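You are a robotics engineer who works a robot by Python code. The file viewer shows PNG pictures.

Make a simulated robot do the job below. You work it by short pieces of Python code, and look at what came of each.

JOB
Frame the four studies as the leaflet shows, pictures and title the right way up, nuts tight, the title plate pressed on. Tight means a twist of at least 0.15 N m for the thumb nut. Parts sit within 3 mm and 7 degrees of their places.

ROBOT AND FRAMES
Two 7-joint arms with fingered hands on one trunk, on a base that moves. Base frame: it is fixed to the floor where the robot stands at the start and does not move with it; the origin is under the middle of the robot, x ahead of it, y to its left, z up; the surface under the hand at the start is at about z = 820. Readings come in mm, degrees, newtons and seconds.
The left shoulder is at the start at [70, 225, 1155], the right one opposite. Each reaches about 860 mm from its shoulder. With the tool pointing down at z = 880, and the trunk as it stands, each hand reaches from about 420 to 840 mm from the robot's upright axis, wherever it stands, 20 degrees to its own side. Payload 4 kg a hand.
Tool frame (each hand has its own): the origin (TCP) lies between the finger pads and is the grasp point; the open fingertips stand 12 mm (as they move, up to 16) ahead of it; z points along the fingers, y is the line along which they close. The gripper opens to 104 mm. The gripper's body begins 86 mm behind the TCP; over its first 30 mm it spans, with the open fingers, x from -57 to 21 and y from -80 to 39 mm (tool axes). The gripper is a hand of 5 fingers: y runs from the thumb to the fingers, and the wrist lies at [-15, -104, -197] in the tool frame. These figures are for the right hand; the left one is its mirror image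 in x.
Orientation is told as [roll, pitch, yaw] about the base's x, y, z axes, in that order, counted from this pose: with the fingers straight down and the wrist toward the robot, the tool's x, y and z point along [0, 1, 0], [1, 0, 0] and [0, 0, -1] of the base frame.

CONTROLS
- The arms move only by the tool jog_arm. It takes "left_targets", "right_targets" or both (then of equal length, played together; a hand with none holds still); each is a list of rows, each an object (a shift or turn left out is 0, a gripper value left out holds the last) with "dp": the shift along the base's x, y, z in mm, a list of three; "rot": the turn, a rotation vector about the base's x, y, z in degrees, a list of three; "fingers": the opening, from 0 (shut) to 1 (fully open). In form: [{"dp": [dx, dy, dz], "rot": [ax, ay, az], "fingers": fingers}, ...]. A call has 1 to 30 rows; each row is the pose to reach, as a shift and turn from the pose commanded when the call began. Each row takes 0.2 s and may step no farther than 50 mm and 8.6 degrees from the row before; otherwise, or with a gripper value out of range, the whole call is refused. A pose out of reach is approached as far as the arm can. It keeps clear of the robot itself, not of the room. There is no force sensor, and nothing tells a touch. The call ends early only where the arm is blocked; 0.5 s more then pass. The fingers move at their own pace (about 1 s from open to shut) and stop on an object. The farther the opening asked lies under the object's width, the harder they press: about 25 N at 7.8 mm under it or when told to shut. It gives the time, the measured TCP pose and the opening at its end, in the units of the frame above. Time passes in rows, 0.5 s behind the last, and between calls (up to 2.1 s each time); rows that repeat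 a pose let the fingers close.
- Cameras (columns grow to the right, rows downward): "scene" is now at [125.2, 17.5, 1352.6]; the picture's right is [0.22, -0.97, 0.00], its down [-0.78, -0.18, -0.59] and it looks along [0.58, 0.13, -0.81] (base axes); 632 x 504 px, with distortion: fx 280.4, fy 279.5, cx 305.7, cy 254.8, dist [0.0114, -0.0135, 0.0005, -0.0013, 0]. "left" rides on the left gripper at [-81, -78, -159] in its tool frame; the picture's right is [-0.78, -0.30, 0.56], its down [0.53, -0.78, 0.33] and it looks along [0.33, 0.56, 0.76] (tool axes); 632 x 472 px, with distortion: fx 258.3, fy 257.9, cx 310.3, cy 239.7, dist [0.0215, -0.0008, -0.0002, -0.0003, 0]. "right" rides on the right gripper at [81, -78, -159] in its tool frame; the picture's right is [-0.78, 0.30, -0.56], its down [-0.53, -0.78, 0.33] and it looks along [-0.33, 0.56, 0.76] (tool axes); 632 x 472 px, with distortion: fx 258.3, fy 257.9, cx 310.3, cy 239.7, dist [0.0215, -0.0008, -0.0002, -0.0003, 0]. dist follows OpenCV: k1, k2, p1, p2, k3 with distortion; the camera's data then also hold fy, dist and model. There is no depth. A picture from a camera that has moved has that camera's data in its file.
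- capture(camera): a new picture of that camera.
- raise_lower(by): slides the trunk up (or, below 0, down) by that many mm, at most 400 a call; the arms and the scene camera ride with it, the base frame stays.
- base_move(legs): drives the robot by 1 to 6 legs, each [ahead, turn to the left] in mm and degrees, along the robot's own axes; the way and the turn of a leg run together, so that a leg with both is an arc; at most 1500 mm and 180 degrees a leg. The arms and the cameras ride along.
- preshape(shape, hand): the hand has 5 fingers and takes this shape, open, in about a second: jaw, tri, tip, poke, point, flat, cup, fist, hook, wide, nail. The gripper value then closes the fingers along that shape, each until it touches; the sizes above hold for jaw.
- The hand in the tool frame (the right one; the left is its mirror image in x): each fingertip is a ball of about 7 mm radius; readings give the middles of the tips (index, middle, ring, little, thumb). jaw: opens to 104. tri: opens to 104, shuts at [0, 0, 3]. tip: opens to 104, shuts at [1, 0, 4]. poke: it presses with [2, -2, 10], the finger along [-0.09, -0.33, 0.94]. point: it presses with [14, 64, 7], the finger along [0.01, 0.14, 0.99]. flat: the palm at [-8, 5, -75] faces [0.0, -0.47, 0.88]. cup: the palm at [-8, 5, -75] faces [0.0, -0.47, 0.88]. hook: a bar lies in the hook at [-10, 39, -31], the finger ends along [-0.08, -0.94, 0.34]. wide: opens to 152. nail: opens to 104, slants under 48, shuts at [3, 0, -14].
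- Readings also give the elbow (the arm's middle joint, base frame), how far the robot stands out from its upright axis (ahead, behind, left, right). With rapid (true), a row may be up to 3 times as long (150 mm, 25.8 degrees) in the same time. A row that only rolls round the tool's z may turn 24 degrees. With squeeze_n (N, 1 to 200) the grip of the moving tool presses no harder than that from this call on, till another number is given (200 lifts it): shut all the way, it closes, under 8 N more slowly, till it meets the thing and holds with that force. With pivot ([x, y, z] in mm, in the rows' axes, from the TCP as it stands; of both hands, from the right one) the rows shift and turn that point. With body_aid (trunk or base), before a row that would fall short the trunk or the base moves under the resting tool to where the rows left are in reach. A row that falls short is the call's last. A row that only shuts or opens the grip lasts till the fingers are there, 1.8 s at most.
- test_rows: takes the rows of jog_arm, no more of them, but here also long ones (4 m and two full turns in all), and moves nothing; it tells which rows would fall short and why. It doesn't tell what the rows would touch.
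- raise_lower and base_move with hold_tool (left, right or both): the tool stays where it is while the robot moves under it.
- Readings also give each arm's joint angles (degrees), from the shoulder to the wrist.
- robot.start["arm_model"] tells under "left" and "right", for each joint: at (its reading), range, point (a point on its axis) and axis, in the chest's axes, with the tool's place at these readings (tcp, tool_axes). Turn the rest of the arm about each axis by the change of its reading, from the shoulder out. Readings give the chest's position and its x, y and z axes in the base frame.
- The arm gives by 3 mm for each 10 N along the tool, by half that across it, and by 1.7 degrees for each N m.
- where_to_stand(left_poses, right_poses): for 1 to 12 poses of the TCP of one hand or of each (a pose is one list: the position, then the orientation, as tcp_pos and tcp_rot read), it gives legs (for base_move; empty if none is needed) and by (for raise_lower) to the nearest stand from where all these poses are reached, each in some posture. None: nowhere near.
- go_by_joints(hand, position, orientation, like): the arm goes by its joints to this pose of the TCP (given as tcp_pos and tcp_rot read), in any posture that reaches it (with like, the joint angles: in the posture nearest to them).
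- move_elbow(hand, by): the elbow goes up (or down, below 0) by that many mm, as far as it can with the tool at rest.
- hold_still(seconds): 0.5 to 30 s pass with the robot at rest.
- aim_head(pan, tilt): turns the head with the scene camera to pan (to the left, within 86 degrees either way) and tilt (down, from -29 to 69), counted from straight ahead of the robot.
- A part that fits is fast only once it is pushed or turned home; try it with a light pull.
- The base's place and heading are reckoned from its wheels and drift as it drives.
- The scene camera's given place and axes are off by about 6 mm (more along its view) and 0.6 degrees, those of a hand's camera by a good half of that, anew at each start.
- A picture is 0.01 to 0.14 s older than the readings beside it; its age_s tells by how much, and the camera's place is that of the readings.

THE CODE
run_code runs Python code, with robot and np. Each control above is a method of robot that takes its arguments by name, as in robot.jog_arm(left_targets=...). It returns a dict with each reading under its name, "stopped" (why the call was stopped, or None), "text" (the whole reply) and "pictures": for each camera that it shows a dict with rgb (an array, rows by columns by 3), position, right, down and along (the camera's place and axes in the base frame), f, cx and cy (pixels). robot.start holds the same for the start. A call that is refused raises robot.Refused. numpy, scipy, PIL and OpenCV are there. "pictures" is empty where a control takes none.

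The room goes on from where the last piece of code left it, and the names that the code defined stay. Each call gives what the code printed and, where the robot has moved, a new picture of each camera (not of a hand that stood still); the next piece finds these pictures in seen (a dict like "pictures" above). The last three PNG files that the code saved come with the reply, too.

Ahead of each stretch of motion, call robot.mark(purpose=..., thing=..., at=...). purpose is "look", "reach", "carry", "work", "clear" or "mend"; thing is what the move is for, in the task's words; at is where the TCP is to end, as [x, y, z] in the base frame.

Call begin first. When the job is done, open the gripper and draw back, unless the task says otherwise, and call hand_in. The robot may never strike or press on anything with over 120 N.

Request:
begin()

```text
The code runs in /workdir/runs/start0.
t: 0.0
left_tcp_pos: [433.3, 430.3, 1075.3]
left_tcp_rot: [0.1, -0.1, 0.1]
left_grip_width: 103.4
left_shape: jaw
left_fingertips: [[-6.1, 58.3, 3.3], [10.9, 59.3, 4.5], [27.8, 59.5, -0.2], [43.7, 57.5, -19.2], [-0.6, -59.2, 2.3]]
left_joint angles: [16.7, 71.4, 20.8, 119.0, 74.4, -97.9, 21.4]
left_elbow: [117.2, 539.8, 1064.3]
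right_tcp_pos: [485.6, 6.9, 1145.7]
right_tcp_rot: [0.0, 0.0, 0.0]
right_grip_width: 103.6
right_shape: jaw
right_fingertips: [[6.9, 58.0, 2.7], [-10.5, 58.8, 4.6], [-28.4, 58.7, -0.2], [-42.9, 56.6, -18.8], [-0.4, -59.0, 1.9]]
right_joint angles: [100.0, 15.2, -66.1, 104.7, -112.6, 110.8, -100.3]
right_elbow: [388.4, -292.6, 1217.9]
trunk travel left (down, up): [-650.0, 290.0]
robot x, y, heading: [-0.2, 1.7, 0.2]
stands out: [562.0, 270.0, 613.0, 360.0]
chest position: [-0.4, -0.6, 1154.6]
chest axes: [[1.0, 0.0, -0.0002], [0.0, 1.0, -0.0002], [0.0002, 0.0002, 1.0]]
head pan, tilt: [13.0, 53.6]
at 0 s; pictures: scene, right, left
```

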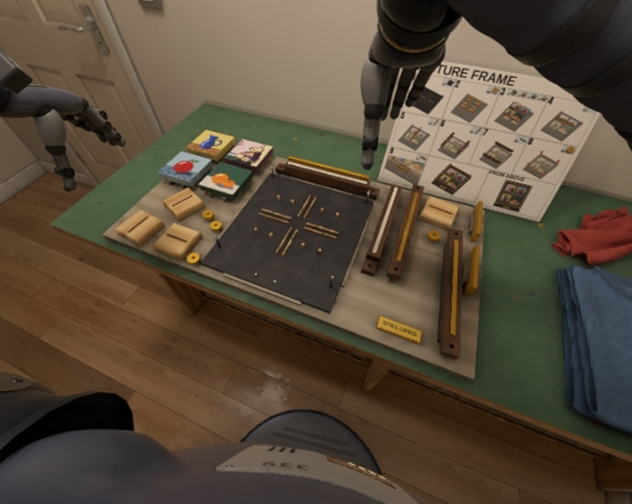

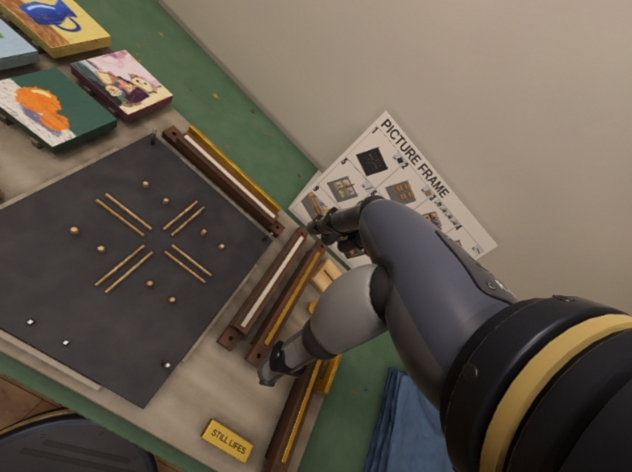

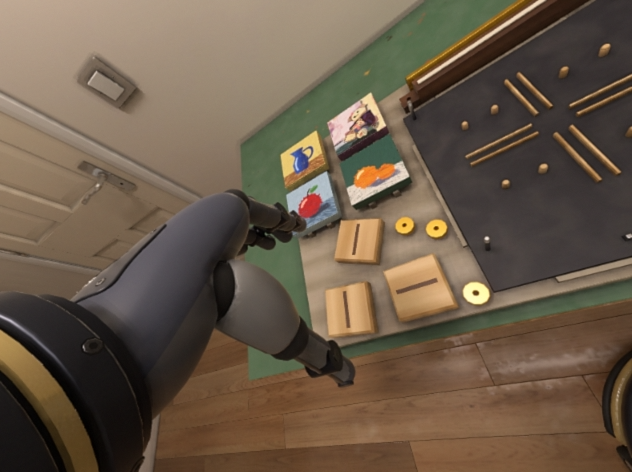

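```python
import numpy as np, cv2
from PIL import Image
print(robot.start.keys())
P=robot.start['pictures']
for k,v in P.items():
    print(k,{a:(b if a!='rgb' else b.shape) for a,b in v.items()})
def crop(p,x0,y0,x1,y1,s,name):
    im=p['rgb'] if isinstance(p,dict) else p
    c=cv2.resize(np.ascontiguousarray(im[y0:y1,x0:x1]),None,fx=s,fy=s,interpolation=cv2.INTER_CUBIC)
    Image.fromarray(c).save(name)
crop(P['scene'],370,50,610,230,5,'a.png')
crop(P['scene'],90,110,500,390,3,'b.png')
print(robot.start['arm_model'])
```

```text
dict_keys(['stopped', 'text', 't', 'left_tcp_pos', 'left_tcp_rot', 'left_grip_width', 'left_shape', 'left_fingertips', 'left_joint angles', 'left_elbow', 'right_tcp_pos', 'right_tcp_rot', 'right_grip_width', 'right_shape', 'right_fingertips', 'right_joint angles', 'right_elbow', 'trunk travel left (down, up)', 'robot x, y, heading', 'stands out', 'chest position', 'chest axes', 'head pan, tilt', 'pictures', 'arm_model'])
scene {'position': array([ 125.2,   17.5, 1352.6]), 'right': array([ 2.246e-01, -9.745e-01,  1.000e-04]), 'down': array([-0.7846, -0.1809, -0.593 ]), 'along': array([ 0.5779,  0.1331, -0.8052]), 'f': 280.4, 'cx': 305.7, 'cy': 254.8, 'fy': 279.5, 'dist': array([ 0.0114, -0.0135,  0.0005, -0.0013,  0.    ]), 'model': 'radial', 'age_s': 0.141, 'rgb': (504, 632, 3)}
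right {'position': array([ 407.4,   87. , 1305.7]), 'right': array([ 0.2959, -0.775 ,  0.5584]), 'down': array([-0.7763, -0.5358, -0.3322]), 'along': array([ 0.5566, -0.3352, -0.7601]), 'f': 258.3, 'cx': 310.3, 'cy': 239.7, 'fy': 257.9, 'dist': array([ 0.0215, -0.0008, -0.0002, -0.0003,  0.    ]), 'model': 'radial', 'age_s': 0.114, 'rgb': (472, 632, 3)}
left {'position': array([ 354.3,  349.5, 1234.6]), 'right': array([-0.2971, -0.7756, -0.5569]), 'down': array([-0.7767,  0.5355, -0.3315]), 'along': array([ 0.5553,  0.334 , -0.7616]), 'f': 258.3, 'cx': 310.3, 'cy': 239.7, 'fy': 257.9, 'dist': array([ 0.0215, -0.0008, -0.0002, -0.0003,  0.    ]), 'model': 'radial', 'age_s': 0.131, 'rgb': (472, 632, 3)}
{'left': {'at': [16.72, 71.38, 20.81, 119.03, 74.43, -97.94, 21.36], 'range': [[-66.0, 170.0], [-23.0, 147.0], [-147.0, 147.0], [2.0, 144.0], [-164.0, 164.0], [-115.0, 115.0], [-172.0, 172.0]], 'point': [[69.8, 154.8, 0.1], [69.8, 224.8, 0.1], [78.9, 318.6, -30.1], [116.1, 539.8, -88.9], [190.3, 521.7, -22.5], [328.0, 445.6, 117.8], [361.1, 445.6, 73.9]], 'axis': [[0.0, -1.0, -0.0002], [0.9577, -0.0001, 0.2879], [-0.0919, -0.9477, 0.3056], [0.5953, -0.2983, -0.7461], [-0.6533, 0.3609, -0.6656], [-0.2909, -0.9313, -0.2194], [-0.602, -0.0001, 0.7985]], 'slides': [False, False, False, False, False, False, False], 'tcp': [432.5, 430.6, -79.4], 'tool_axes': [[0.0, 1.0, 0.0001], [1.0, 0.0, 0.0002], [0.0002, 0.0001, -1.0]]}, 'right': {'at': [100.0, 15.18, -66.09, 104.66, -112.63, 110.8, -100.26], 'range': [[-66.0, 170.0], [-23.0, 147.0], [-147.0, 147.0], [2.0, 144.0], [-164.0, 164.0], [-115.0, 115.0], [-172.0, 172.0]], 'point': [[69.8, -155.2, 0.0], [69.8, -225.2, 0.0], [163.9, -251.1, 16.6], [386.8, -294.0, 64.2], [398.0, -203.4, 107.8], [381.0, -9.5, 188.7], [414.1, -9.5, 144.8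]], 'axis': [[0.0, -1.0, -0.0002], [0.1738, 0.0002, -0.9848], [0.9504, -0.2619, 0.1677], [-0.2634, -0.3913, 0.8818], [-0.0806, 0.9198, 0.384], [-0.7859, 0.1783, -0.5921], [0.6017, 0.0002, -0.7987]], 'slides': [False, False, False, False, False, False, False], 'tcp': [485.4, 5.6, -8.5], 'tool_axes': [[0.0001, 1.0, 0.0003], [1.0, -0.0001, -0.0001], [-0.0001, 0.0003, -1.0]]}}
at 0 s; pictures: a.png, b.png
```

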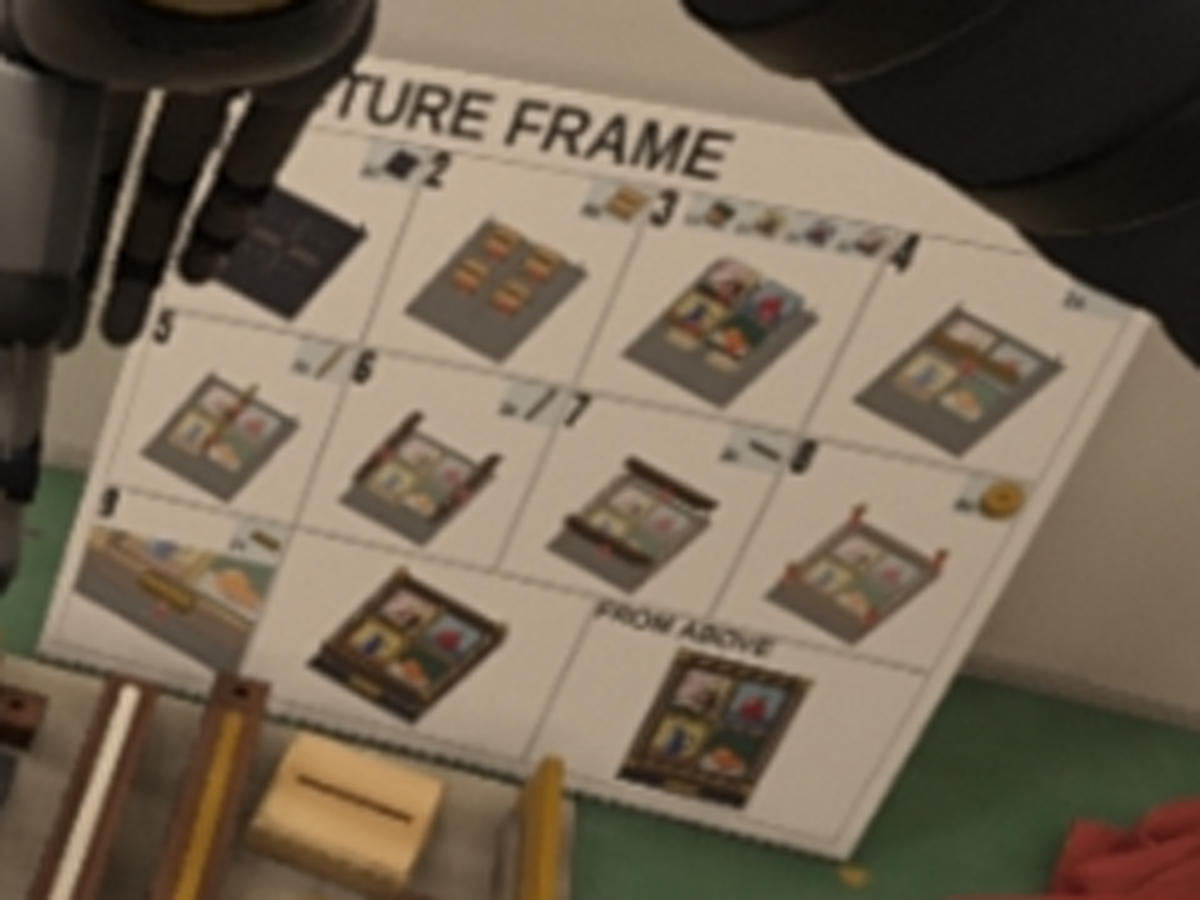

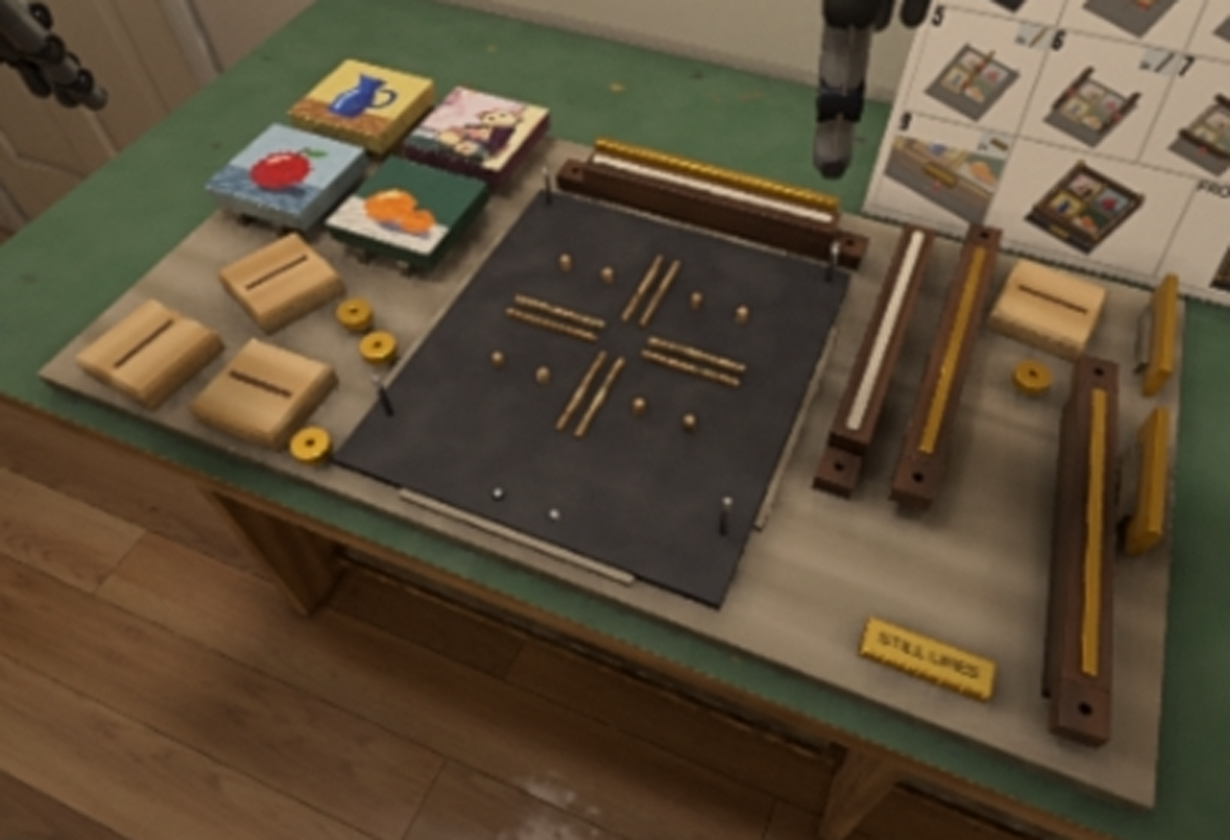

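```python
crop(P['right'],0,0,330,330,4,'a.png')
crop(P['left'],260,70,560,350,4,'b.png')
crop(P['right'],180,100,500,472,3,'c.png')
```

```text
at 0 s; pictures: a.png, b.png, c.png
```

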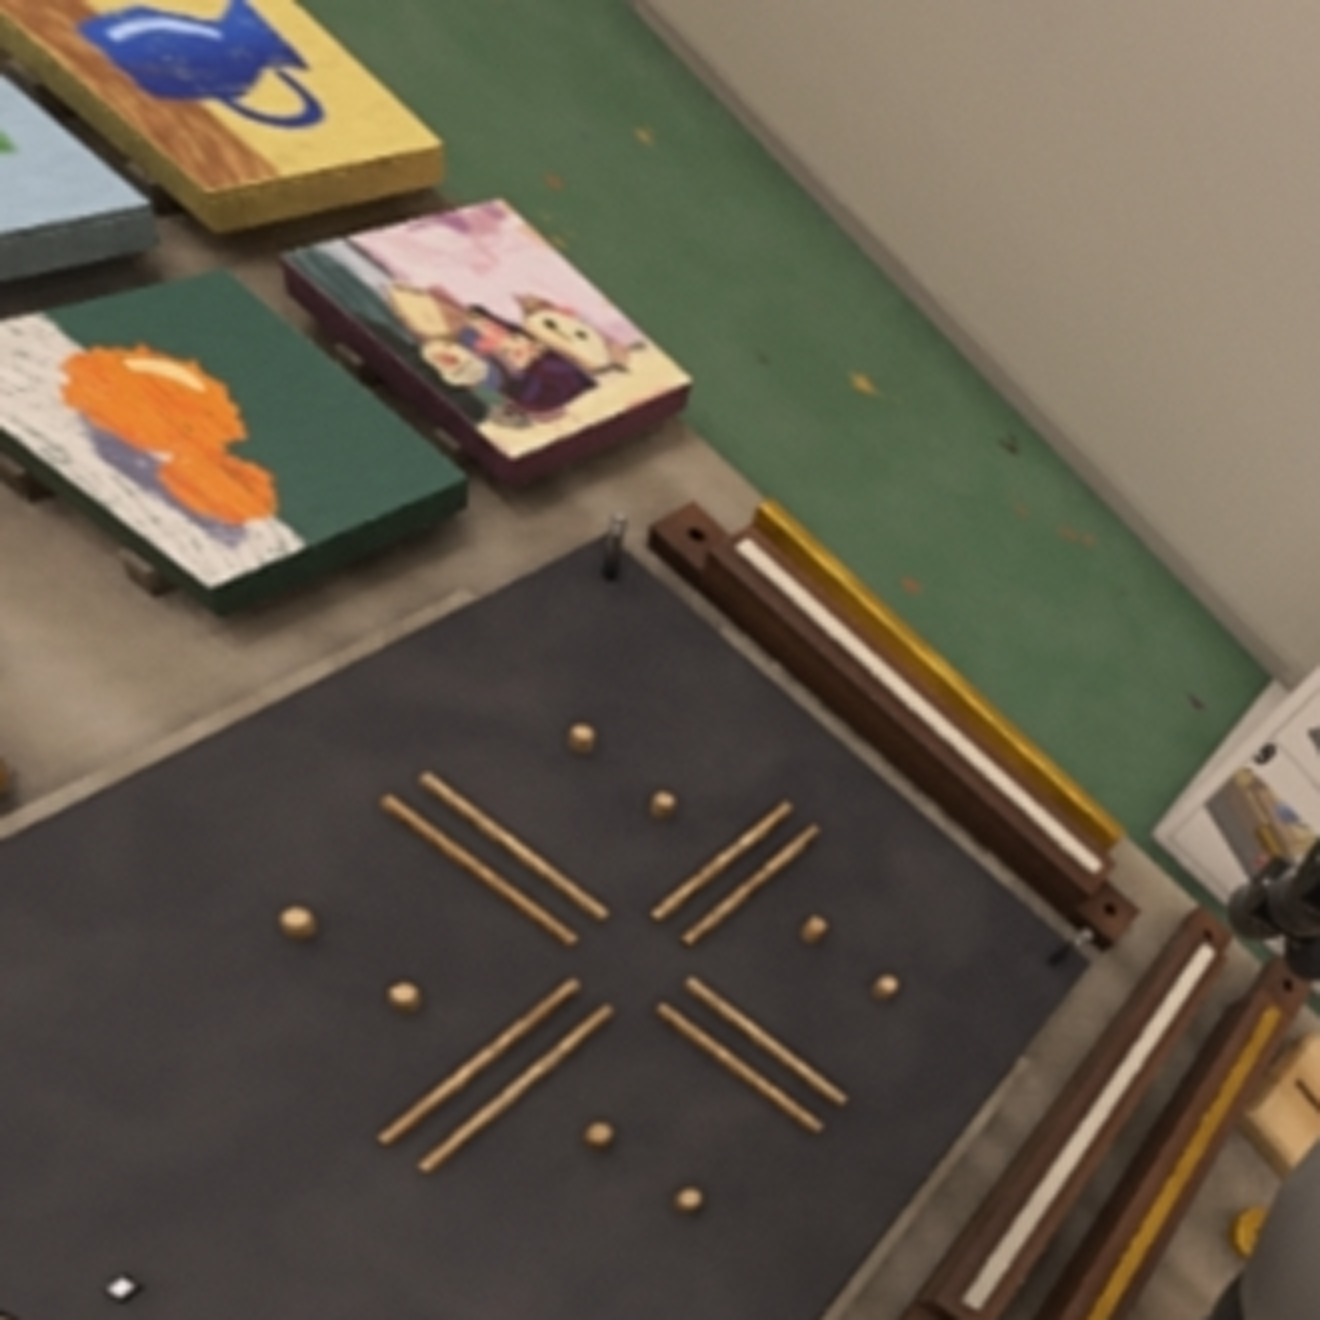

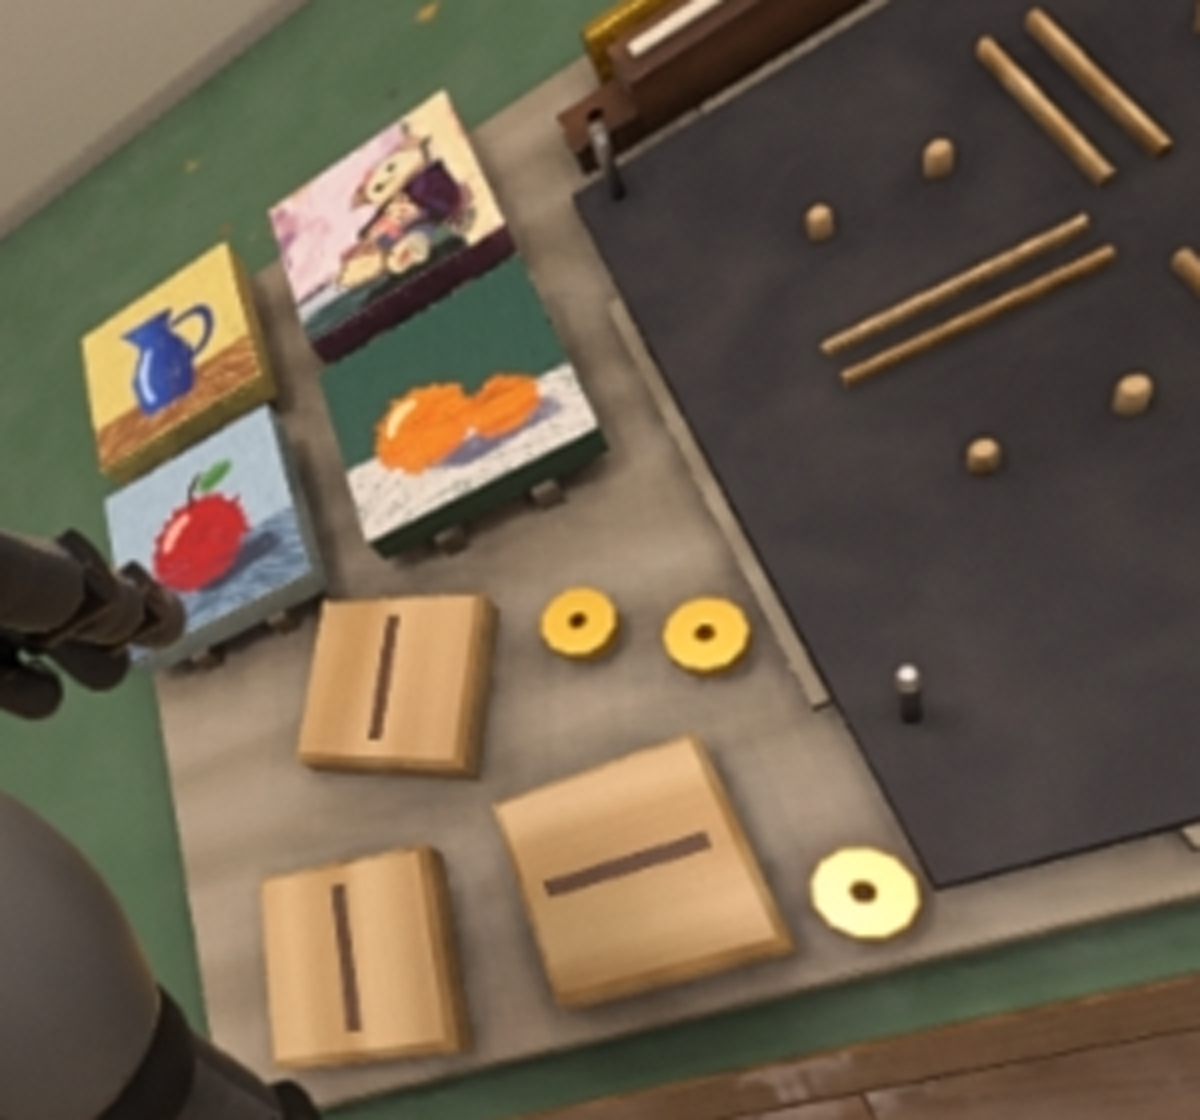

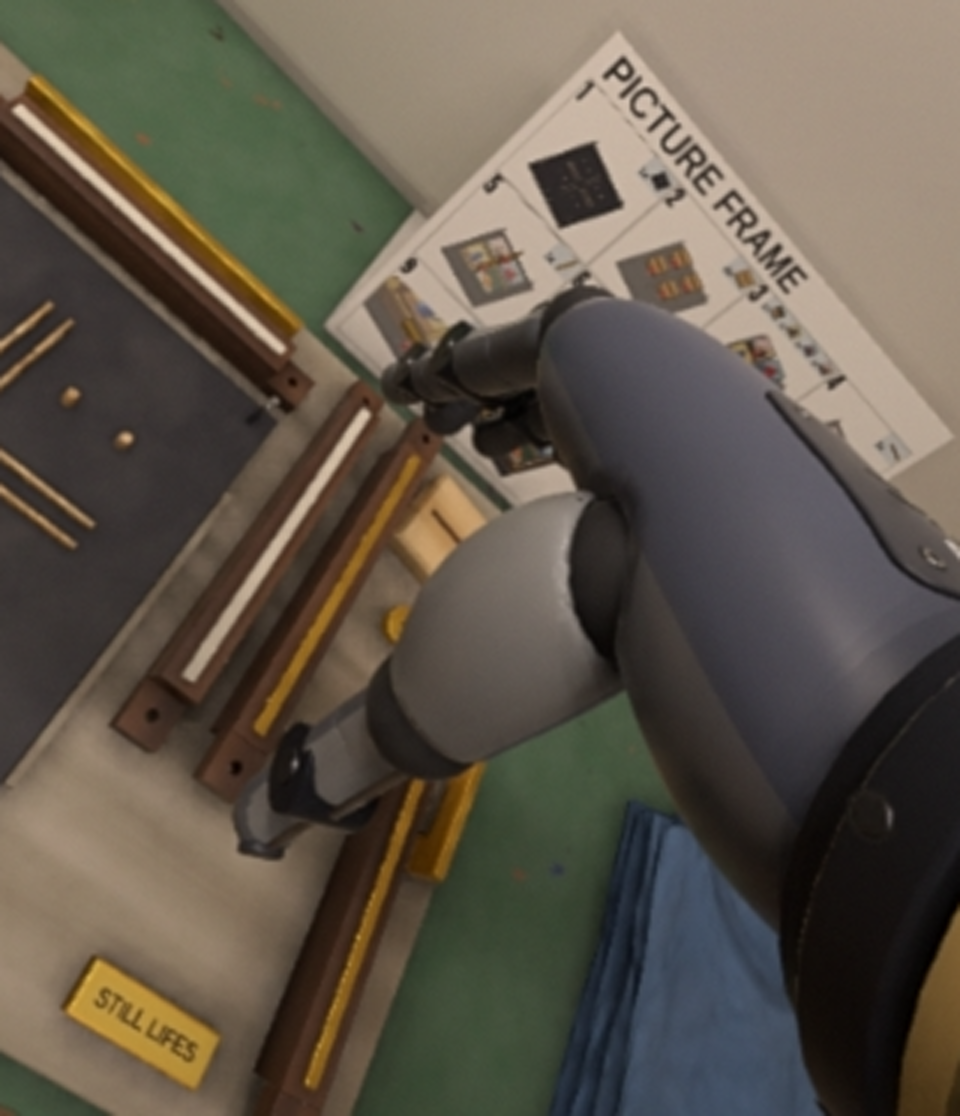

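```python
from scipy.spatial.transform import Rotation as Rot
from scipy.optimize import least_squares
def Kof(p): return np.array([[p['f'],0,p['cx']],[0,p['fy'],p['cy']],[0,0,1.]])
def Rof(p):
    M=np.array([p['right'],p['down'],p['along']],float)
    U,S,Vt=np.linalg.svd(M); return U@Vt
def proj(p,X):
    X=np.asarray(X,float); sh=X.shape[:-1]
    Y=(X.reshape(-1,3)-p['position'])@Rof(p).T
    x=Y[:,0]/Y[:,2]; y=Y[:,1]/Y[:,2]
    k1,k2,p1,p2,k3=p['dist']; r2=x*x+y*y
    d=1+k1*r2+k2*r2*r2+k3*r2**3
    xd=x*d+2*p1*x*y+p2*(r2+2*x*x); yd=y*d+p1*(r2+2*y*y)+2*p2*x*y
    uv=np.stack([p['f']*xd+p['cx'],p['fy']*yd+p['cy']],-1)
    uv[(Y[:,2]<=1)|(r2>4.5)]=-1e4
    return uv.reshape(sh+(2,))
def ray(p,uv):
    n=cv2.undistortPointsIter(np.array(uv,float).reshape(-1,1,2),Kof(p),np.array(p['dist'],float),None,None,(3,50,1e-9)).reshape(-1,2)
    d=np.c_[n,np.ones(len(n))]@Rof(p)
    d/=np.linalg.norm(d,axis=1)[:,None]
    return d[0] if np.ndim(uv)==1 else d
def hit(p,uv,z):
    d=ray(p,uv); o=np.asarray(p['position'],float)
    t=(z-o[2])/d[...,2]
    return o+d*t[...,None] if d.ndim>1 else o+d*t
def tri(obs):
    A=np.zeros((3,3));b=np.zeros(3)
    for p,uv in obs:
        d=ray(p,uv);M=np.eye(3)-np.outer(d,d);A+=M;b+=M@p['position']
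    X=np.linalg.solve(A,b)
    return X,[float(np.round(np.linalg.norm(proj(p,X)-uv),2)) for p,uv in obs]
def ortho(p,z,x0,x1,y0,y1,s,name=None,grid=50):
    # rows: x from x1 (top) to x0 ; cols: y from y1 (left) to y0
    xs=x1-(np.arange(int((x1-x0)*s))+.5)/s; ys=y1-(np.arange(int((y1-y0)*s))+.5)/s
    X=np.stack(np.broadcast_arrays(xs[:,None],ys[None,:],z),-1)
    uv=proj(p,X).astype(np.float32)
    im=cv2.remap(p['rgb'],uv[...,0],uv[...,1],cv2.INTER_CUBIC)
    if grid:
        for x in np.arange(np.ceil(x0/grid)*grid,x1,grid):
            r=int((x1-x)*s); cv2.line(im,(0,r),(12,r),(0,255,255),1); cv2.putText(im,str(int(x)),(14,r+4),0,0.4,(0,255,255),1)
            for y in np.arange(np.ceil(y0/grid)*grid,y1,grid):
                c=int((y1-y)*s); cv2.drawMarker(im,(c,r),(0,255,255),0,5,1)
        for y in np.arange(np.ceil(y0/grid)*grid,y1,grid):
            c=int((y1-y)*s); cv2.line(im,(c,0),(c,12),(0,255,255),1); cv2.putText(im,str(int(y)),(c-12,24),0,0.4,(0,255,255),1)
    if name: Image.fromarray(im).save(name)
    return im
P0=dict(P)
# pegs triangulation
S,Rr,L=P0['scene'],P0['right'],P0['left']
def sc(u,v,x0,y0,s): return (x0+(u+.5)/s-.5,y0+(v+.5)/s-.5)
pegS=[(565,261),(607,273),(497,357),(543,373)]
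pegR=[(582,735),(663,802),(296,918),(403,993)]
pegL=[(819,213),(938,150),(983,450),(1133,386)]
for a,b,c in zip(pegS,pegR,pegL):
    print(tri([(S,sc(*a,90,110,3)),(Rr,sc(*b,0,0,4)),(L,sc(*c,260,70,4))]))
print('corner',tri([(S,sc(334,460,90,110,3)),(L,sc(935,886,260,70,4))]))
ortho(S,828,300,800,-280,560,1.7,'a.png')
ortho(Rr,828,300,800,-280,560,1.7,'b.png')
ortho(L,828,300,800,-280,560,1.7,'c.png');
```

```text
(array([637.7142833 , 205.7676507 , 864.91114524]), [0.98, 3.03, 1.73])
(array([630.66338195, 167.52922302, 864.99801417]), [0.99, 2.78, 1.81])
(array([522.80390131, 226.64620613, 863.3297256 ]), [1.14, 3.18, 1.44])
(array([516.23487433, 187.88376751, 862.6154745 ]), [0.95, 2.5, 1.57])
corner (array([414.53663836, 317.11306165, 849.54959289]), [0.54, 0.96])
at 0 s; pictures: a.png, b.png, c.png
```

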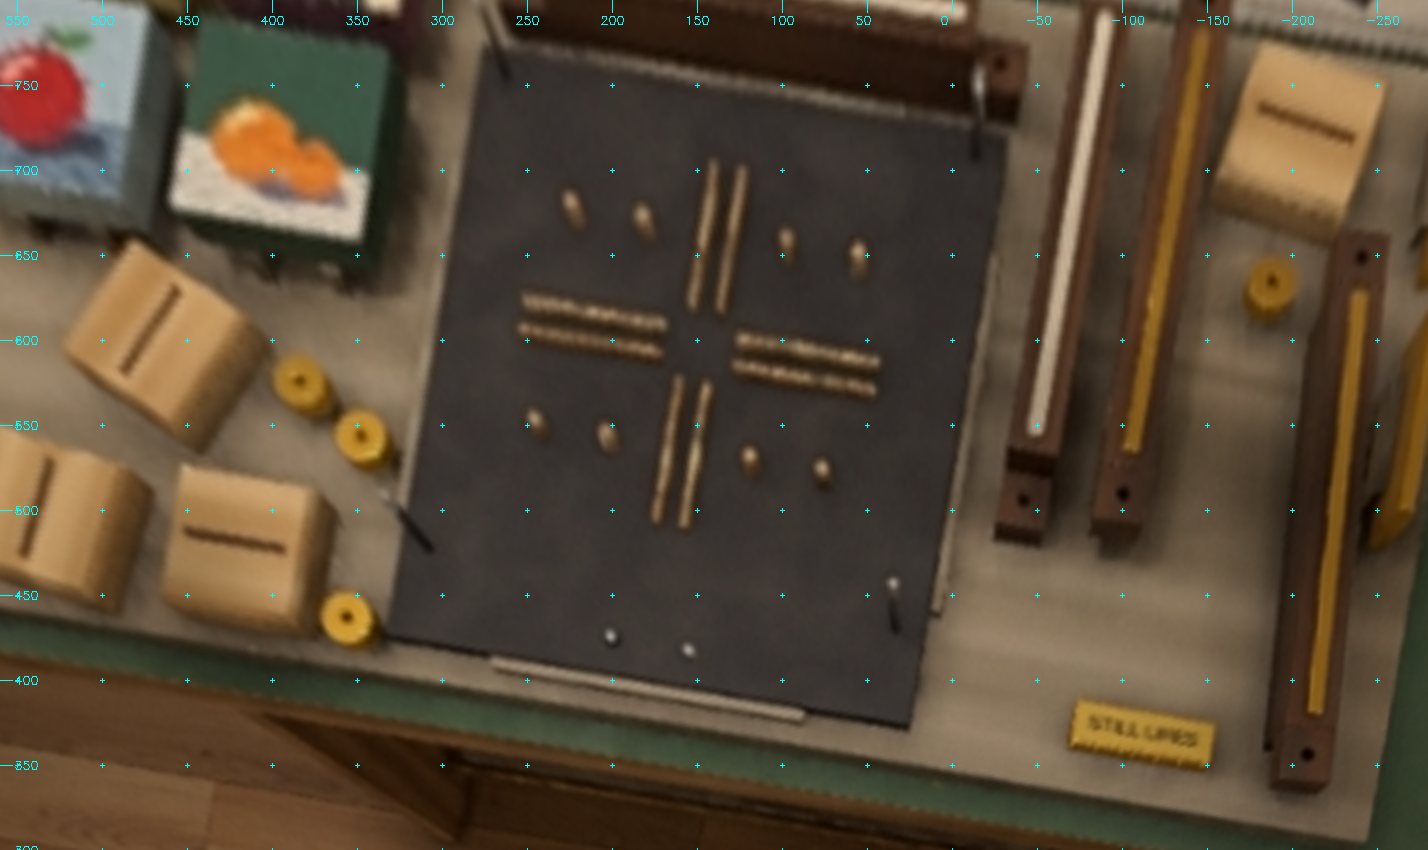

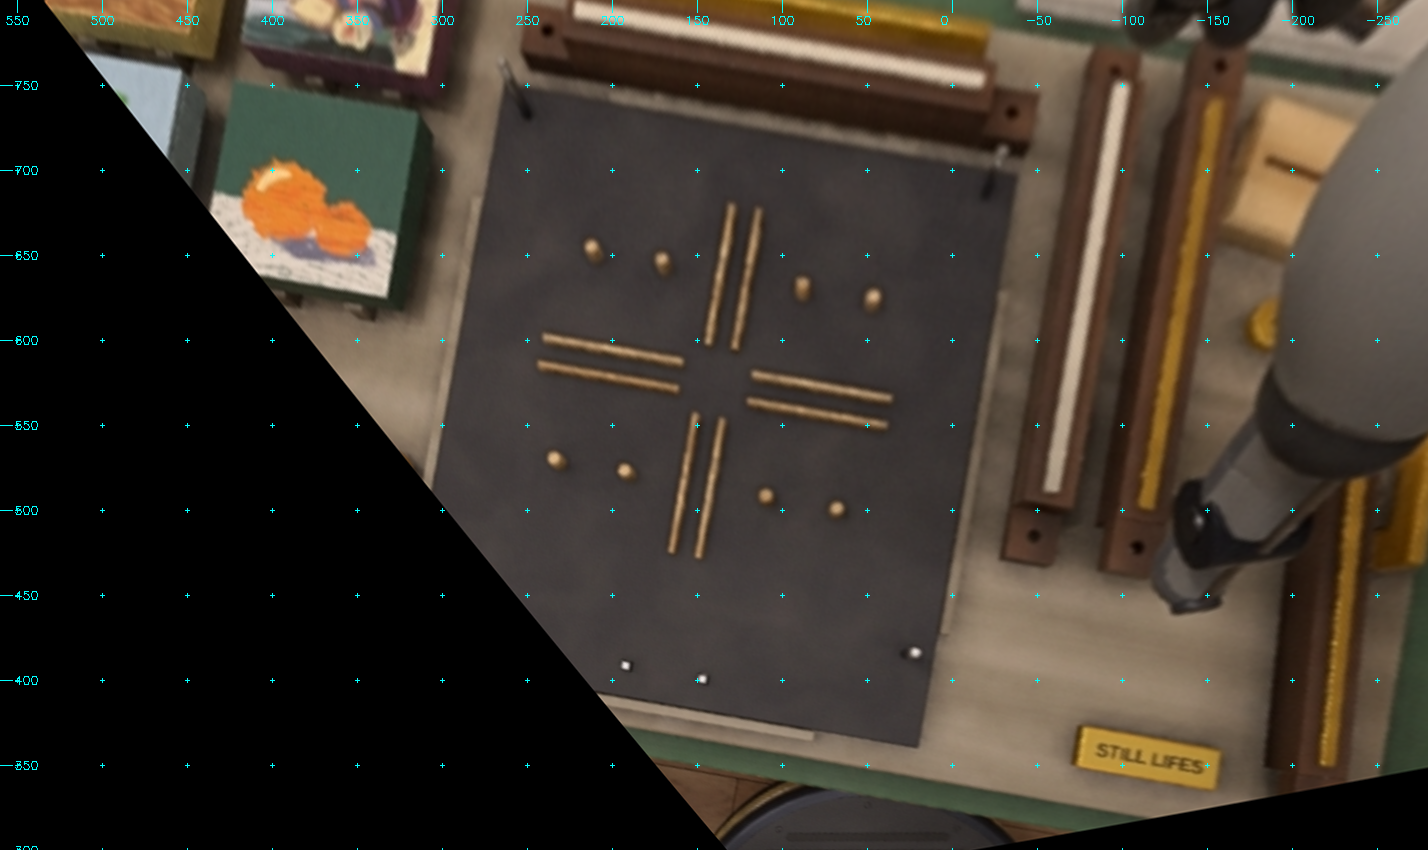

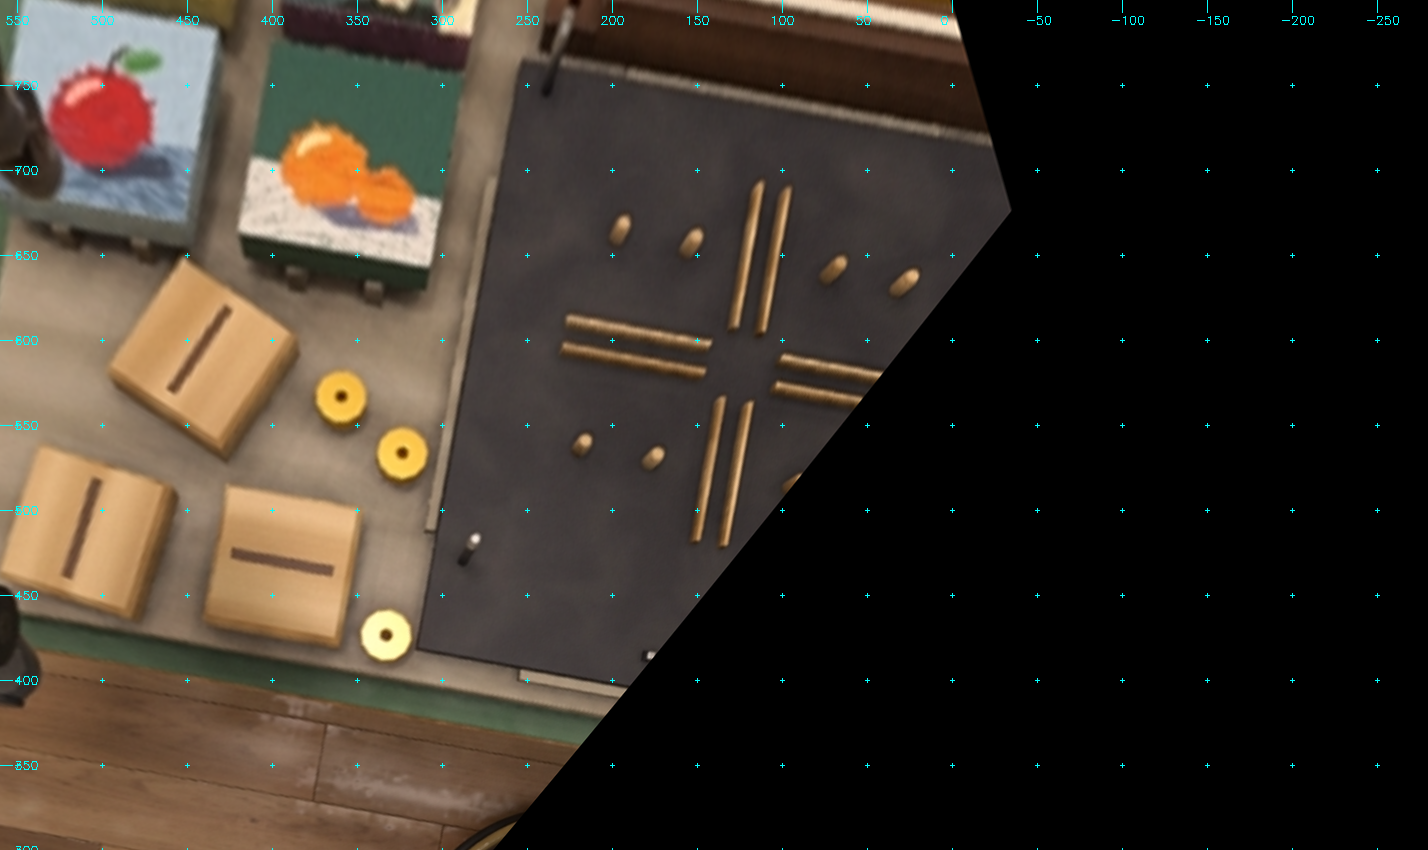

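```python
BL,e=tri([(S,(377.4,180)),(Rr,(288.0,208.3))]);print(BL,e)
TR,e=tri([(S,(599.4,113)),(Rr,(498.3,245.7))]);print(TR,e)
BR=hit(S,(539.5,221.5),BL[2]);print(BR)
TL=TR+BL-BR;print(TL,proj(Rr,TL),sc(618,32,180,100,3))
def rectq(p,O,U,V,s,name=None):
    w=np.linalg.norm(U);h=np.linalg.norm(V)
    a=(np.arange(int(w*s))+.5)/(w*s);b=(np.arange(int(h*s))+.5)/(h*s)
    X=O+a[None,:,None]*U+b[:,None,None]*V
    uv=proj(p,X).astype(np.float32)
    im=cv2.remap(p['rgb'],uv[...,0],uv[...,1],cv2.INTER_LANCZOS4)
    if name: Image.fromarray(im).save(name)
    return im
r=robot.capture(camera='scene'); print(r.keys()); 
ims=[robot.capture(camera='scene')['pictures']['scene']['rgb'].astype(float) for i in range(5)]
print(np.std(ims,0).mean())
S2=dict(S);S2['rgb']=np.mean(ims,0).astype(np.uint8)
rectq(S2,TL,TR-TL,BL-TL,3.5,'a.png');
```

```text
[776.21318105 -33.68163072 853.90646607] [0.46, 0.53]
[ 873.88177654 -478.4579601  1062.39934003] [8.89, 7.47]
[ 708.96219585 -430.47713863  853.90646607]
[ 941.13276174  -81.66245219 1062.39934003] [383.99651442 122.54874279] (385.66666666666663, 110.33333333333333)
dict_keys(['stopped', 'text', 'taken', 'pictures'])
0.6397503612673542
at 0 s; pictures: a.png
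```

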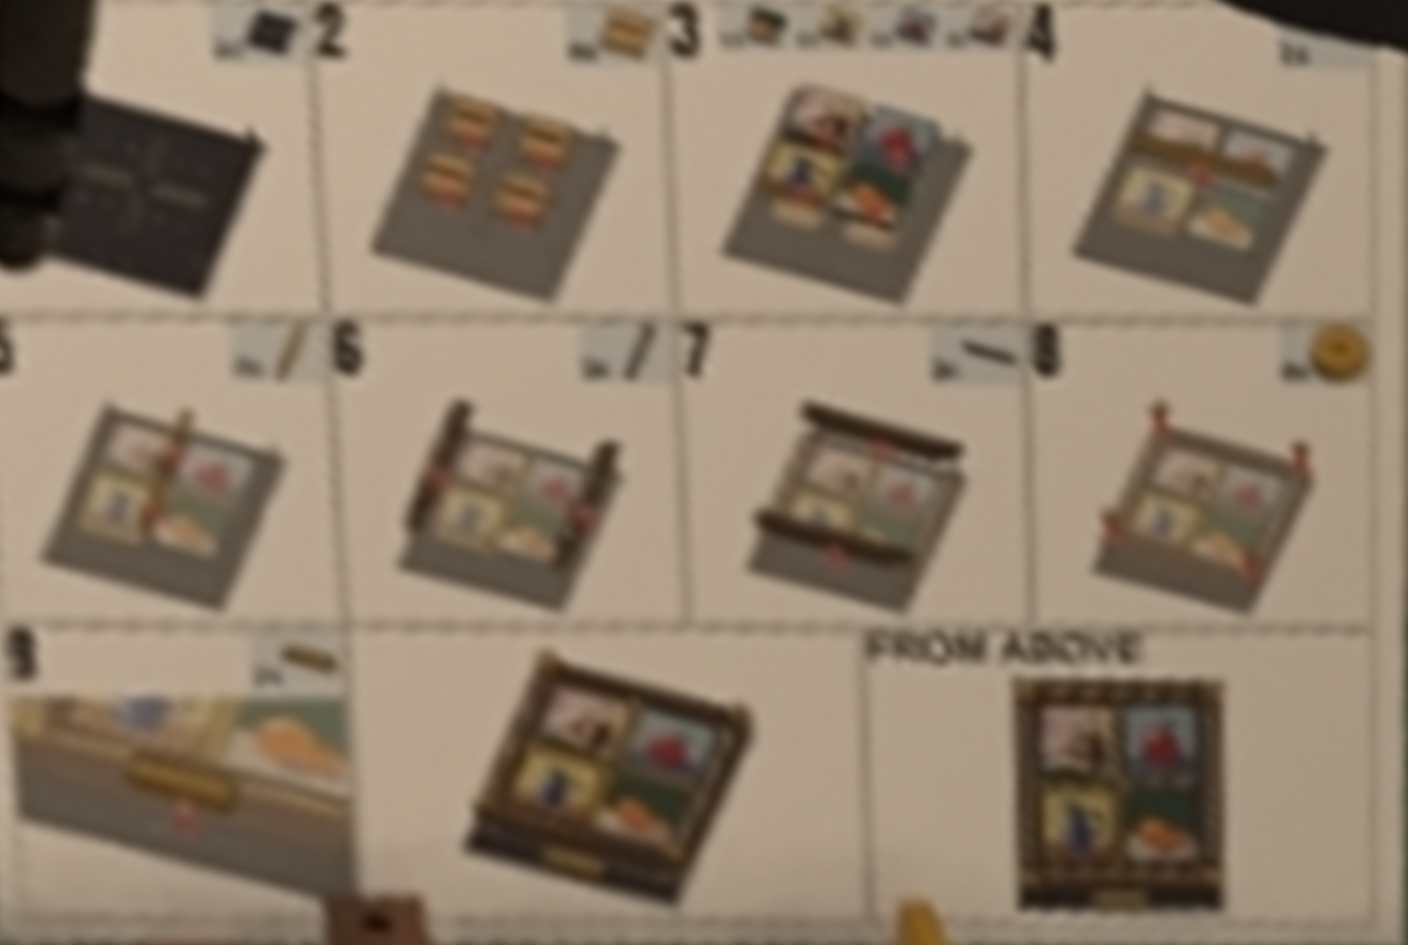

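```python
R0=np.array([[0,1,0],[1,0,0],[0,0,-1.]]).T
def Rpy(r,p,y): return Rot.from_euler('xyz',[r,p,y],degrees=True).as_matrix()@R0
def rpy(R): return Rot.from_matrix(R@R0.T).as_euler('xyz',degrees=True)
am=robot.start['arm_model']
MOUNT={}
for h in ('left','right'):
    Rt=np.array(am[h]['tool_axes']).T; U,_,Vt=np.linalg.svd(Rt);Rt=U@Vt
    Rt=R0
    t=np.array(am[h]['tcp'])+[0,0,1155]
    MOUNT[h]=(Rt.T@(P0[h]['position']-t), Rt.T@Rof(P0[h]).T)
    print(h,MOUNT[h])
def toolpose(h,p):
    R=Rof(p).T@MOUNT[h][1].T
    return np.asarray(p['position'])-R@MOUNT[h][0],R
cmd={h:toolpose(h,P0[h]) for h in ('left','right')}
print(cmd)
# rough positions
pts={'jugFL':([(S,sc(351,60,90,110,3)),(L,sc(82,343,260,70,4))]),
'jugFR':([(S,sc(434,82,90,110,3)),(L,sc(226,243,260,70,4)),(Rr,sc(441,143,0,0,4))]),
'orNR':([(S,sc(421,259,90,110,3)),(L,sc(598,424,260,70,4)),(Rr,sc(211,588,0,0,4))]),
'orNL':([(S,sc(327,227,90,110,3)),(L,sc(369,540,260,70,4))]),
'orFR':([(S,sc(487,181,90,110,3)),(L,sc(519,254,260,70,4)),(Rr,sc(466,476,0,0,4))]),
'nut1':([(S,sc(354,312,90,110,3)),(L,sc(577,620,260,70,4))]),
'nut3':([(S,sc(310,444,90,110,3)),(L,sc(863,890,260,70,4))]),
'matNL':([(S,sc(40,375,90,110,3)),(L,sc(222,1130,260,70,4))]),
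'title':([(S,sc(928,655,90,110,3)),(Rr,sc(145,1022,180,100,3))]),
'railhole':([(S,sc(838,467,90,110,3)),(Rr,sc(152,715,180,100,3))]),
'railhole2':([(S,sc(917,477,90,110,3)),(Rr,sc(235,767,180,100,3))]),
}
for k,v in pts.items():
    X,e=tri(v);print(k,X.round(1),e)
```

```text
left (array([ -81.1,  -78.2, -159. ]), array([[-0.77564219,  0.53553234,  0.33404237],
       [-0.29712087, -0.77673468,  0.55533991],
       [ 0.55686478,  0.33149411,  0.76158603]]))
right (array([  81.4,  -78. , -159.2]), array([[-0.77498657, -0.53576124, -0.33519505],
       [ 0.29590502, -0.77627909,  0.55662465],
       [-0.55842282,  0.33219073,  0.7601403 ]]))
{'left': (array([ 432.5,  430.6, 1075.6]), array([[-6.41289672e-16,  1.00000000e+00, -1.73896296e-16],
       [ 1.00000000e+00, -6.41289672e-16,  2.03445958e-16],
       [-2.03445958e-16,  1.73896296e-16, -1.00000000e+00]])), 'right': (array([ 485.4,    5.6, 1146.5]), array([[ 2.63974255e-16,  1.00000000e+00,  1.62324090e-16],
       [ 1.00000000e+00,  2.63974255e-16, -4.46740761e-16],
       [ 4.46740761e-16, -1.62324090e-16, -1.00000000e+00]]))}
jugFL [857.1 498.  885.3] [0.49, 0.65]
jugFR [839.  398.1 882.6] [1.59, 0.86, 4.99]
orNR [602.6 312.8 879.1] [2.86, 2.41, 6.47]
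orNL [619.2 409.7 882.5] [0.96, 1.46]
orFR [699.7 293.7 883.5] [1.64, 1.24, 4.49]
nut1 [547.8 359.1 861.3] [0.67, 1.06]
nut3 [419.7 334.8 858. ] [0.96, 1.67]
matNL [446.  590.3 836.2] [0.47, 0.61]
title [ 357.5 -105.4  852.9] [0.61, 0.78]
railhole [478.7 -37.9 864.3] [0.05, 0.07]
railhole2 [470.4 -87.9 880.4] [0.34, 0.42]
at 0 s; pictures: none, as the robot has not moved
```

```python
Mx=np.diag([-1,1,1.])
pr=(MOUNT['right'][0]+Mx@MOUNT['left'][0])/2
Cl=Mx@MOUNT['left'][1]@np.diag([-1,1,1.])
Cr=(MOUNT['right'][1]+Cl)/2;U,_,Vt=np.linalg.svd(Cr);Cr=U@Vt
MOUNT={'right':(pr,Cr),'left':(Mx@pr,Mx@Cr@np.diag([-1,1,1.]))}
for z in (1040,1060,1080,1100,1120):
    a=hit(Rr,(385.7,110.3),z);b=hit(Rr,(498.3,245.7),z);print(z,a.round(),b.round(),np.linalg.norm(a-b).round(),(a-BL)@(BR-BL)/402)
def fakecam(h,pos,R):
    p={k:v for k,v in P0[h].items()}
    C=R@MOUNT[h][1]
    p.update(position=np.array(pos)+R@MOUNT[h][0],right=C[:,0],down=C[:,1],along=C[:,2]);return p
# FK / IK
def rodr(a,t):
    K=np.array([[0,-a[2],a[1]],[a[2],0,-a[0]],[-a[1],a[0],0]]);return np.eye(3)+np.sin(t)*K+(1-np.cos(t))*K@K
AM={h:dict(at=np.array(am[h]['at']),rng=np.array(am[h]['range']),pt=np.array(am[h]['point']),ax=np.array(am[h]['axis'])/np.linalg.norm(am[h]['axis'],axis=1)[:,None],tcp=np.array(am[h]['tcp'])) for h in am}
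def fk(h,q,full=False):
    m=AM[h];R=np.eye(3);t=np.zeros(3);ps=[];axs=[]
    for i in range(7):
        ps.append(R@m['pt'][i]+t);axs.append(R@m['ax'][i])
        Ri=rodr(m['ax'][i],np.radians(q[i]-m['at'][i]));ti=m['pt'][i]-Ri@m['pt'][i]
        t=R@ti+t;R=R@Ri
    p=R@m['tcp']+t
    return (p,R@R0,np.array(ps),np.array(axs)) if full else (p,R@R0)
print(fk('left',[0]*7,True)[2].round(), fk('left',[0]*7))
print(fk('right',robot.start['right_joint angles'],True)[2].round())
```

```text
1040 [1039.  -93. 1040.] [ 954. -571. 1040.] 486.0 14.453188042097672
1060 [ 992.  -79. 1060.] [ 913. -522. 1060.] 450.0 9.04307998827906
1080 [ 944.  -66. 1080.] [ 872. -472. 1080.] 413.0 3.632971934460416
1100 [ 897.  -52. 1100.] [ 831. -423. 1100.] 376.0 -1.7771361193582111
1120 [ 849.  -39. 1120.] [ 789. -373. 1120.] 340.0 -7.187244173176841
[[  70.  155.    0.]
 [  70.  225.    0.]
 [  70.  225.  -99.]
 [  90.  225. -330.]
 [  70.  225. -429.]
 [  70.  225. -640.]
 [  70.  225. -695.]] (array([  34.66297056,  209.92338814, -860.26648094]), array([[-2.53860576e-04,  7.98605920e-01, -6.01854235e-01],
       [ 9.99999949e-01,  3.18510153e-04,  8.36633189e-07],
       [ 1.92364825e-04, -6.01854204e-01, -7.98605960e-01]]))
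[[  70. -155.    0.]
 [  70. -225.    0.]
 [ 164. -251.   17.]
 [ 387. -294.   64.]
 [ 398. -203.  108.]
 [ 381.  -10.  189.]
 [ 414.  -10.  145.]]
at 0 s; pictures: none, as the robot has not moved
```

```python
TL=np.array([928,-61,1087.]);TR=np.array([858,-455,1087.])
def rowsfor(h,poses,start=None):
    p0,Rs=start or cmd[h]
    out=[]
    for q in poses:
        d={'dp':[float(v) for v in np.array(q[0])-p0],'rot':[float(v) for v in Rot.from_matrix(q[1]@Rs.T).as_rotvec(degrees=True)]}
        if len(q)>2 and q[2] is not None: d['fingers']=float(q[2])
        out.append(d)
    return out
n=np.cross(BR-BL,TL-BL);n/=np.linalg.norm(n);print(n)
for pos,o in [((660,-320,990),(0,0,0)),((660,-330,960),(0,-10,0)),((670,-330,960),(0,-20,0)),((670,-300,950),(0,-20,10)),((670,-360,970),(0,-15,-10))]:
    R=Rpy(*o);c=fakecam('right',pos,R)
    print(pos,o,'cam',c['position'].round(),'dist',((c['position']-BL)@n).round(),proj(c,np.array([TL,TR,BR,BL])).round().tolist(),'tip clr',((np.array(pos)+R@[0,70,10]-BL)@n).round())
print(robot.test_rows(right_targets=rowsfor('right',[((670,-330,970),Rpy(0,-15,0))]))['text'])
```

```text
[-0.82226437  0.13936168  0.55177861]
(660, -320, 990) (0, 0, 0) cam [ 582. -239. 1149.] dist 294.0 [[203.0, -287.0], [516.0, 165.0], [326.0, 313.0], [42.0, 76.0]] tip clr 68.0
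(660, -330, 960) (0, -10, 0) cam [ 555. -249. 1103.] dist 289.0 [[197.0, -247.0], [502.0, 152.0], [327.0, 322.0], [7.0, 66.0]] tip clr 56.0
(670, -330, 960) (0, -20, 0) cam [ 542. -249. 1083.] dist 289.0 [[186.0, -148.0], [468.0, 168.0], [321.0, 345.0], [-25.0, 92.0]] tip clr 56.0
(670, -300, 950) (0, -20, 10) cam [ 530. -242. 1073.] dist 294.0 [[274.0, -63.0], [516.0, 204.0], [348.0, 373.0], [85.0, 115.0]] tip clr 57.0
(670, -360, 970) (0, -15, -10) cam [ 569. -260. 1103.] dist 276.0 [[-10000.0, -10000.0], [440.0, 126.0], [295.0, 318.0], [-193.0, 61.0]] tip clr 52.0
every row is in reach
right fingertips at the last pose, as now bent (base frame): [[727.0, -324.0, 982.0], [728.0, -341.0, 981.0], [727.0, -358.0, 985.0], [720.0, -373.0, 1003.0], [614.0, -330.0, 953.0]]
at 0 s; pictures: scene
```

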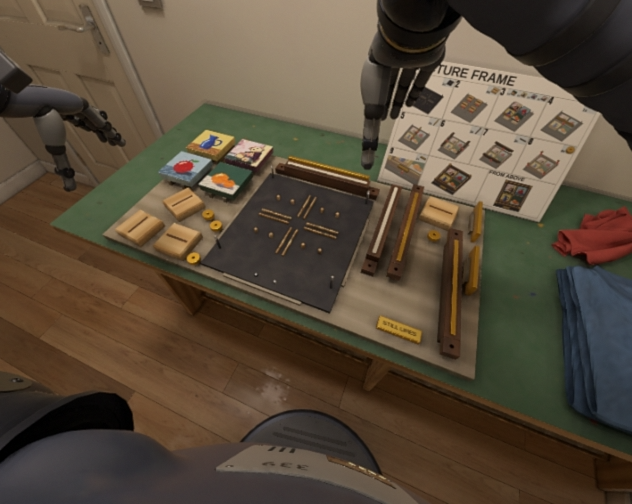

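```python
fing={'left':1.0,'right':1.0}
LOG=[]
def plan(h,way,w=1.5,wrot=8.0):
    """way: list of (pos,R,fingers,speed mm/row). returns dense function samples per row"""
    p0,Rs=cmd[h]; ks=[np.r_[p0,0,0,0,fing[h]]]; ts=[0.]; Rp=Rs
    for (p,R,f,v) in way:
        R=Rp if R is None else R; p=ks[-1][:3] if p is None else np.array(p,float)
        f=ks[-1][6] if f is None else f
        ang=np.degrees(Rot.from_matrix(R@Rp.T).magnitude())
        dt=max(np.linalg.norm(p-ks[-1][:3])/v,ang/wrot,0.3)
        ks.append(np.r_[p,Rot.from_matrix(R@Rs.T).as_rotvec(degrees=True),f]);ts.append(ts[-1]+dt);Rp=R
    ks=np.array(ks);ts=np.array(ts)
    return ks,ts,w
def sample(pl,N=None):
    ks,ts,w=pl;T=ts[-1]+w
    if N is None: N=int(np.ceil(T-1e-6))
    out=[]
    for i in range(1,N+1):
        tt=T*i/N-np.linspace(0,w,21)
        out.append([np.interp(tt,ts,ks[:,j]).mean() for j in range(7)])
    return np.array(out)
def torows(h,A):
    p0=cmd[h][0]
    return [{'dp':[float(x) for x in a[:3]-p0],'rot':[float(x) for x in a[3:6]],'fingers':float(np.clip(a[6],0,1))} for a in A]
last=None
def go(left=None,right=None,test=False,w=1.5,**kw):
    global last
    pls={h:plan(h,x,w) for h,x in (('left',left),('right',right)) if x}
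    N=max(len(sample(p)) for p in pls.values())
    As={h:sample(p,N) for h,p in pls.items()}
    if test:
        k=max(1,int(np.ceil(N/30)))
        t=robot.test_rows(**{h+'_targets':torows(h,A[::-1][::k][::-1]) for h,A in As.items()})['text'];print(N,'rows:',t.split('\n')[0] if t.startswith('every') else t);return t.startswith('every')
    Rs={h:cmd[h][1] for h in As}
    for i0 in range(0,N,30):
        args={}
        for h,A in As.items():
            poses=[(a[:3],Rot.from_rotvec(a[3:6],degrees=True).as_matrix()@Rs[h],np.clip(a[6],0,1)) for a in A[i0:i0+30]]
            args[h+'_targets']=rowsfor(h,poses);As[h+'_end' if False else h]=A
            args['_'+h]=poses[-1]
        ends={h:args.pop('_'+h) for h in As}
        r=robot.jog_arm(**args,**kw);last=r
        for h in As: cmd[h]=(np.array(ends[h][0]),ends[h][1]);fing[h]=float(ends[h][2])
        if r['stopped']: print('STOPPED',r['stopped']);print(r['text']);break
    for h in As: print(h,'cmd',cmd[h][0].round(1),rpy(cmd[h][1]).round(1),'read',r[h+'_tcp_pos'],r[h+'_tcp_rot'],'grip',r[h+'_grip_width'],'q',r[h+'_joint angles'],'t',r['t'])
    return r
IM={}
def snap(name,cams=('scene','left','right')):
    for c in cams:
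        p=robot.capture(camera=c)['pictures'][c];IM[name+'_'+c[0]]=p
        if c!='scene':
            t,R=toolpose(c,p);print(name,c,'tool',t.round(2),rpy(R).round(2))
IM['0_s'],IM['0_l'],IM['0_r']=S,L,Rr
robot.mark(purpose='look',thing='leaflet',at=[670,-330,970])
r=go(right=[((590,-220,1050),Rpy(0,-9,0),None,45),((670,-330,970),Rpy(0,-15,0),None,40)])
print(r['pictures'].keys())
snap('1',('scene','right'))
rectq(IM['1_r'],TL,TR-TL,BL-TL,3.5,'a.png');
```

```text
right cmd [ 670. -330.  970.] [  0. -15.   0.] read [669.6, -328.9, 969.3] [-0.1, -14.8, 0.2] grip 103.7 q [80.2, 60.0, -80.5, 94.4, -129.2, 50.3, -134.0] t 2.9
dict_keys([])
1 right tool [ 668.58 -329.57  969.55] [ 1.000e-02 -1.472e+01  2.200e-01]
at 3 s; pictures: scene, right, a.png
```

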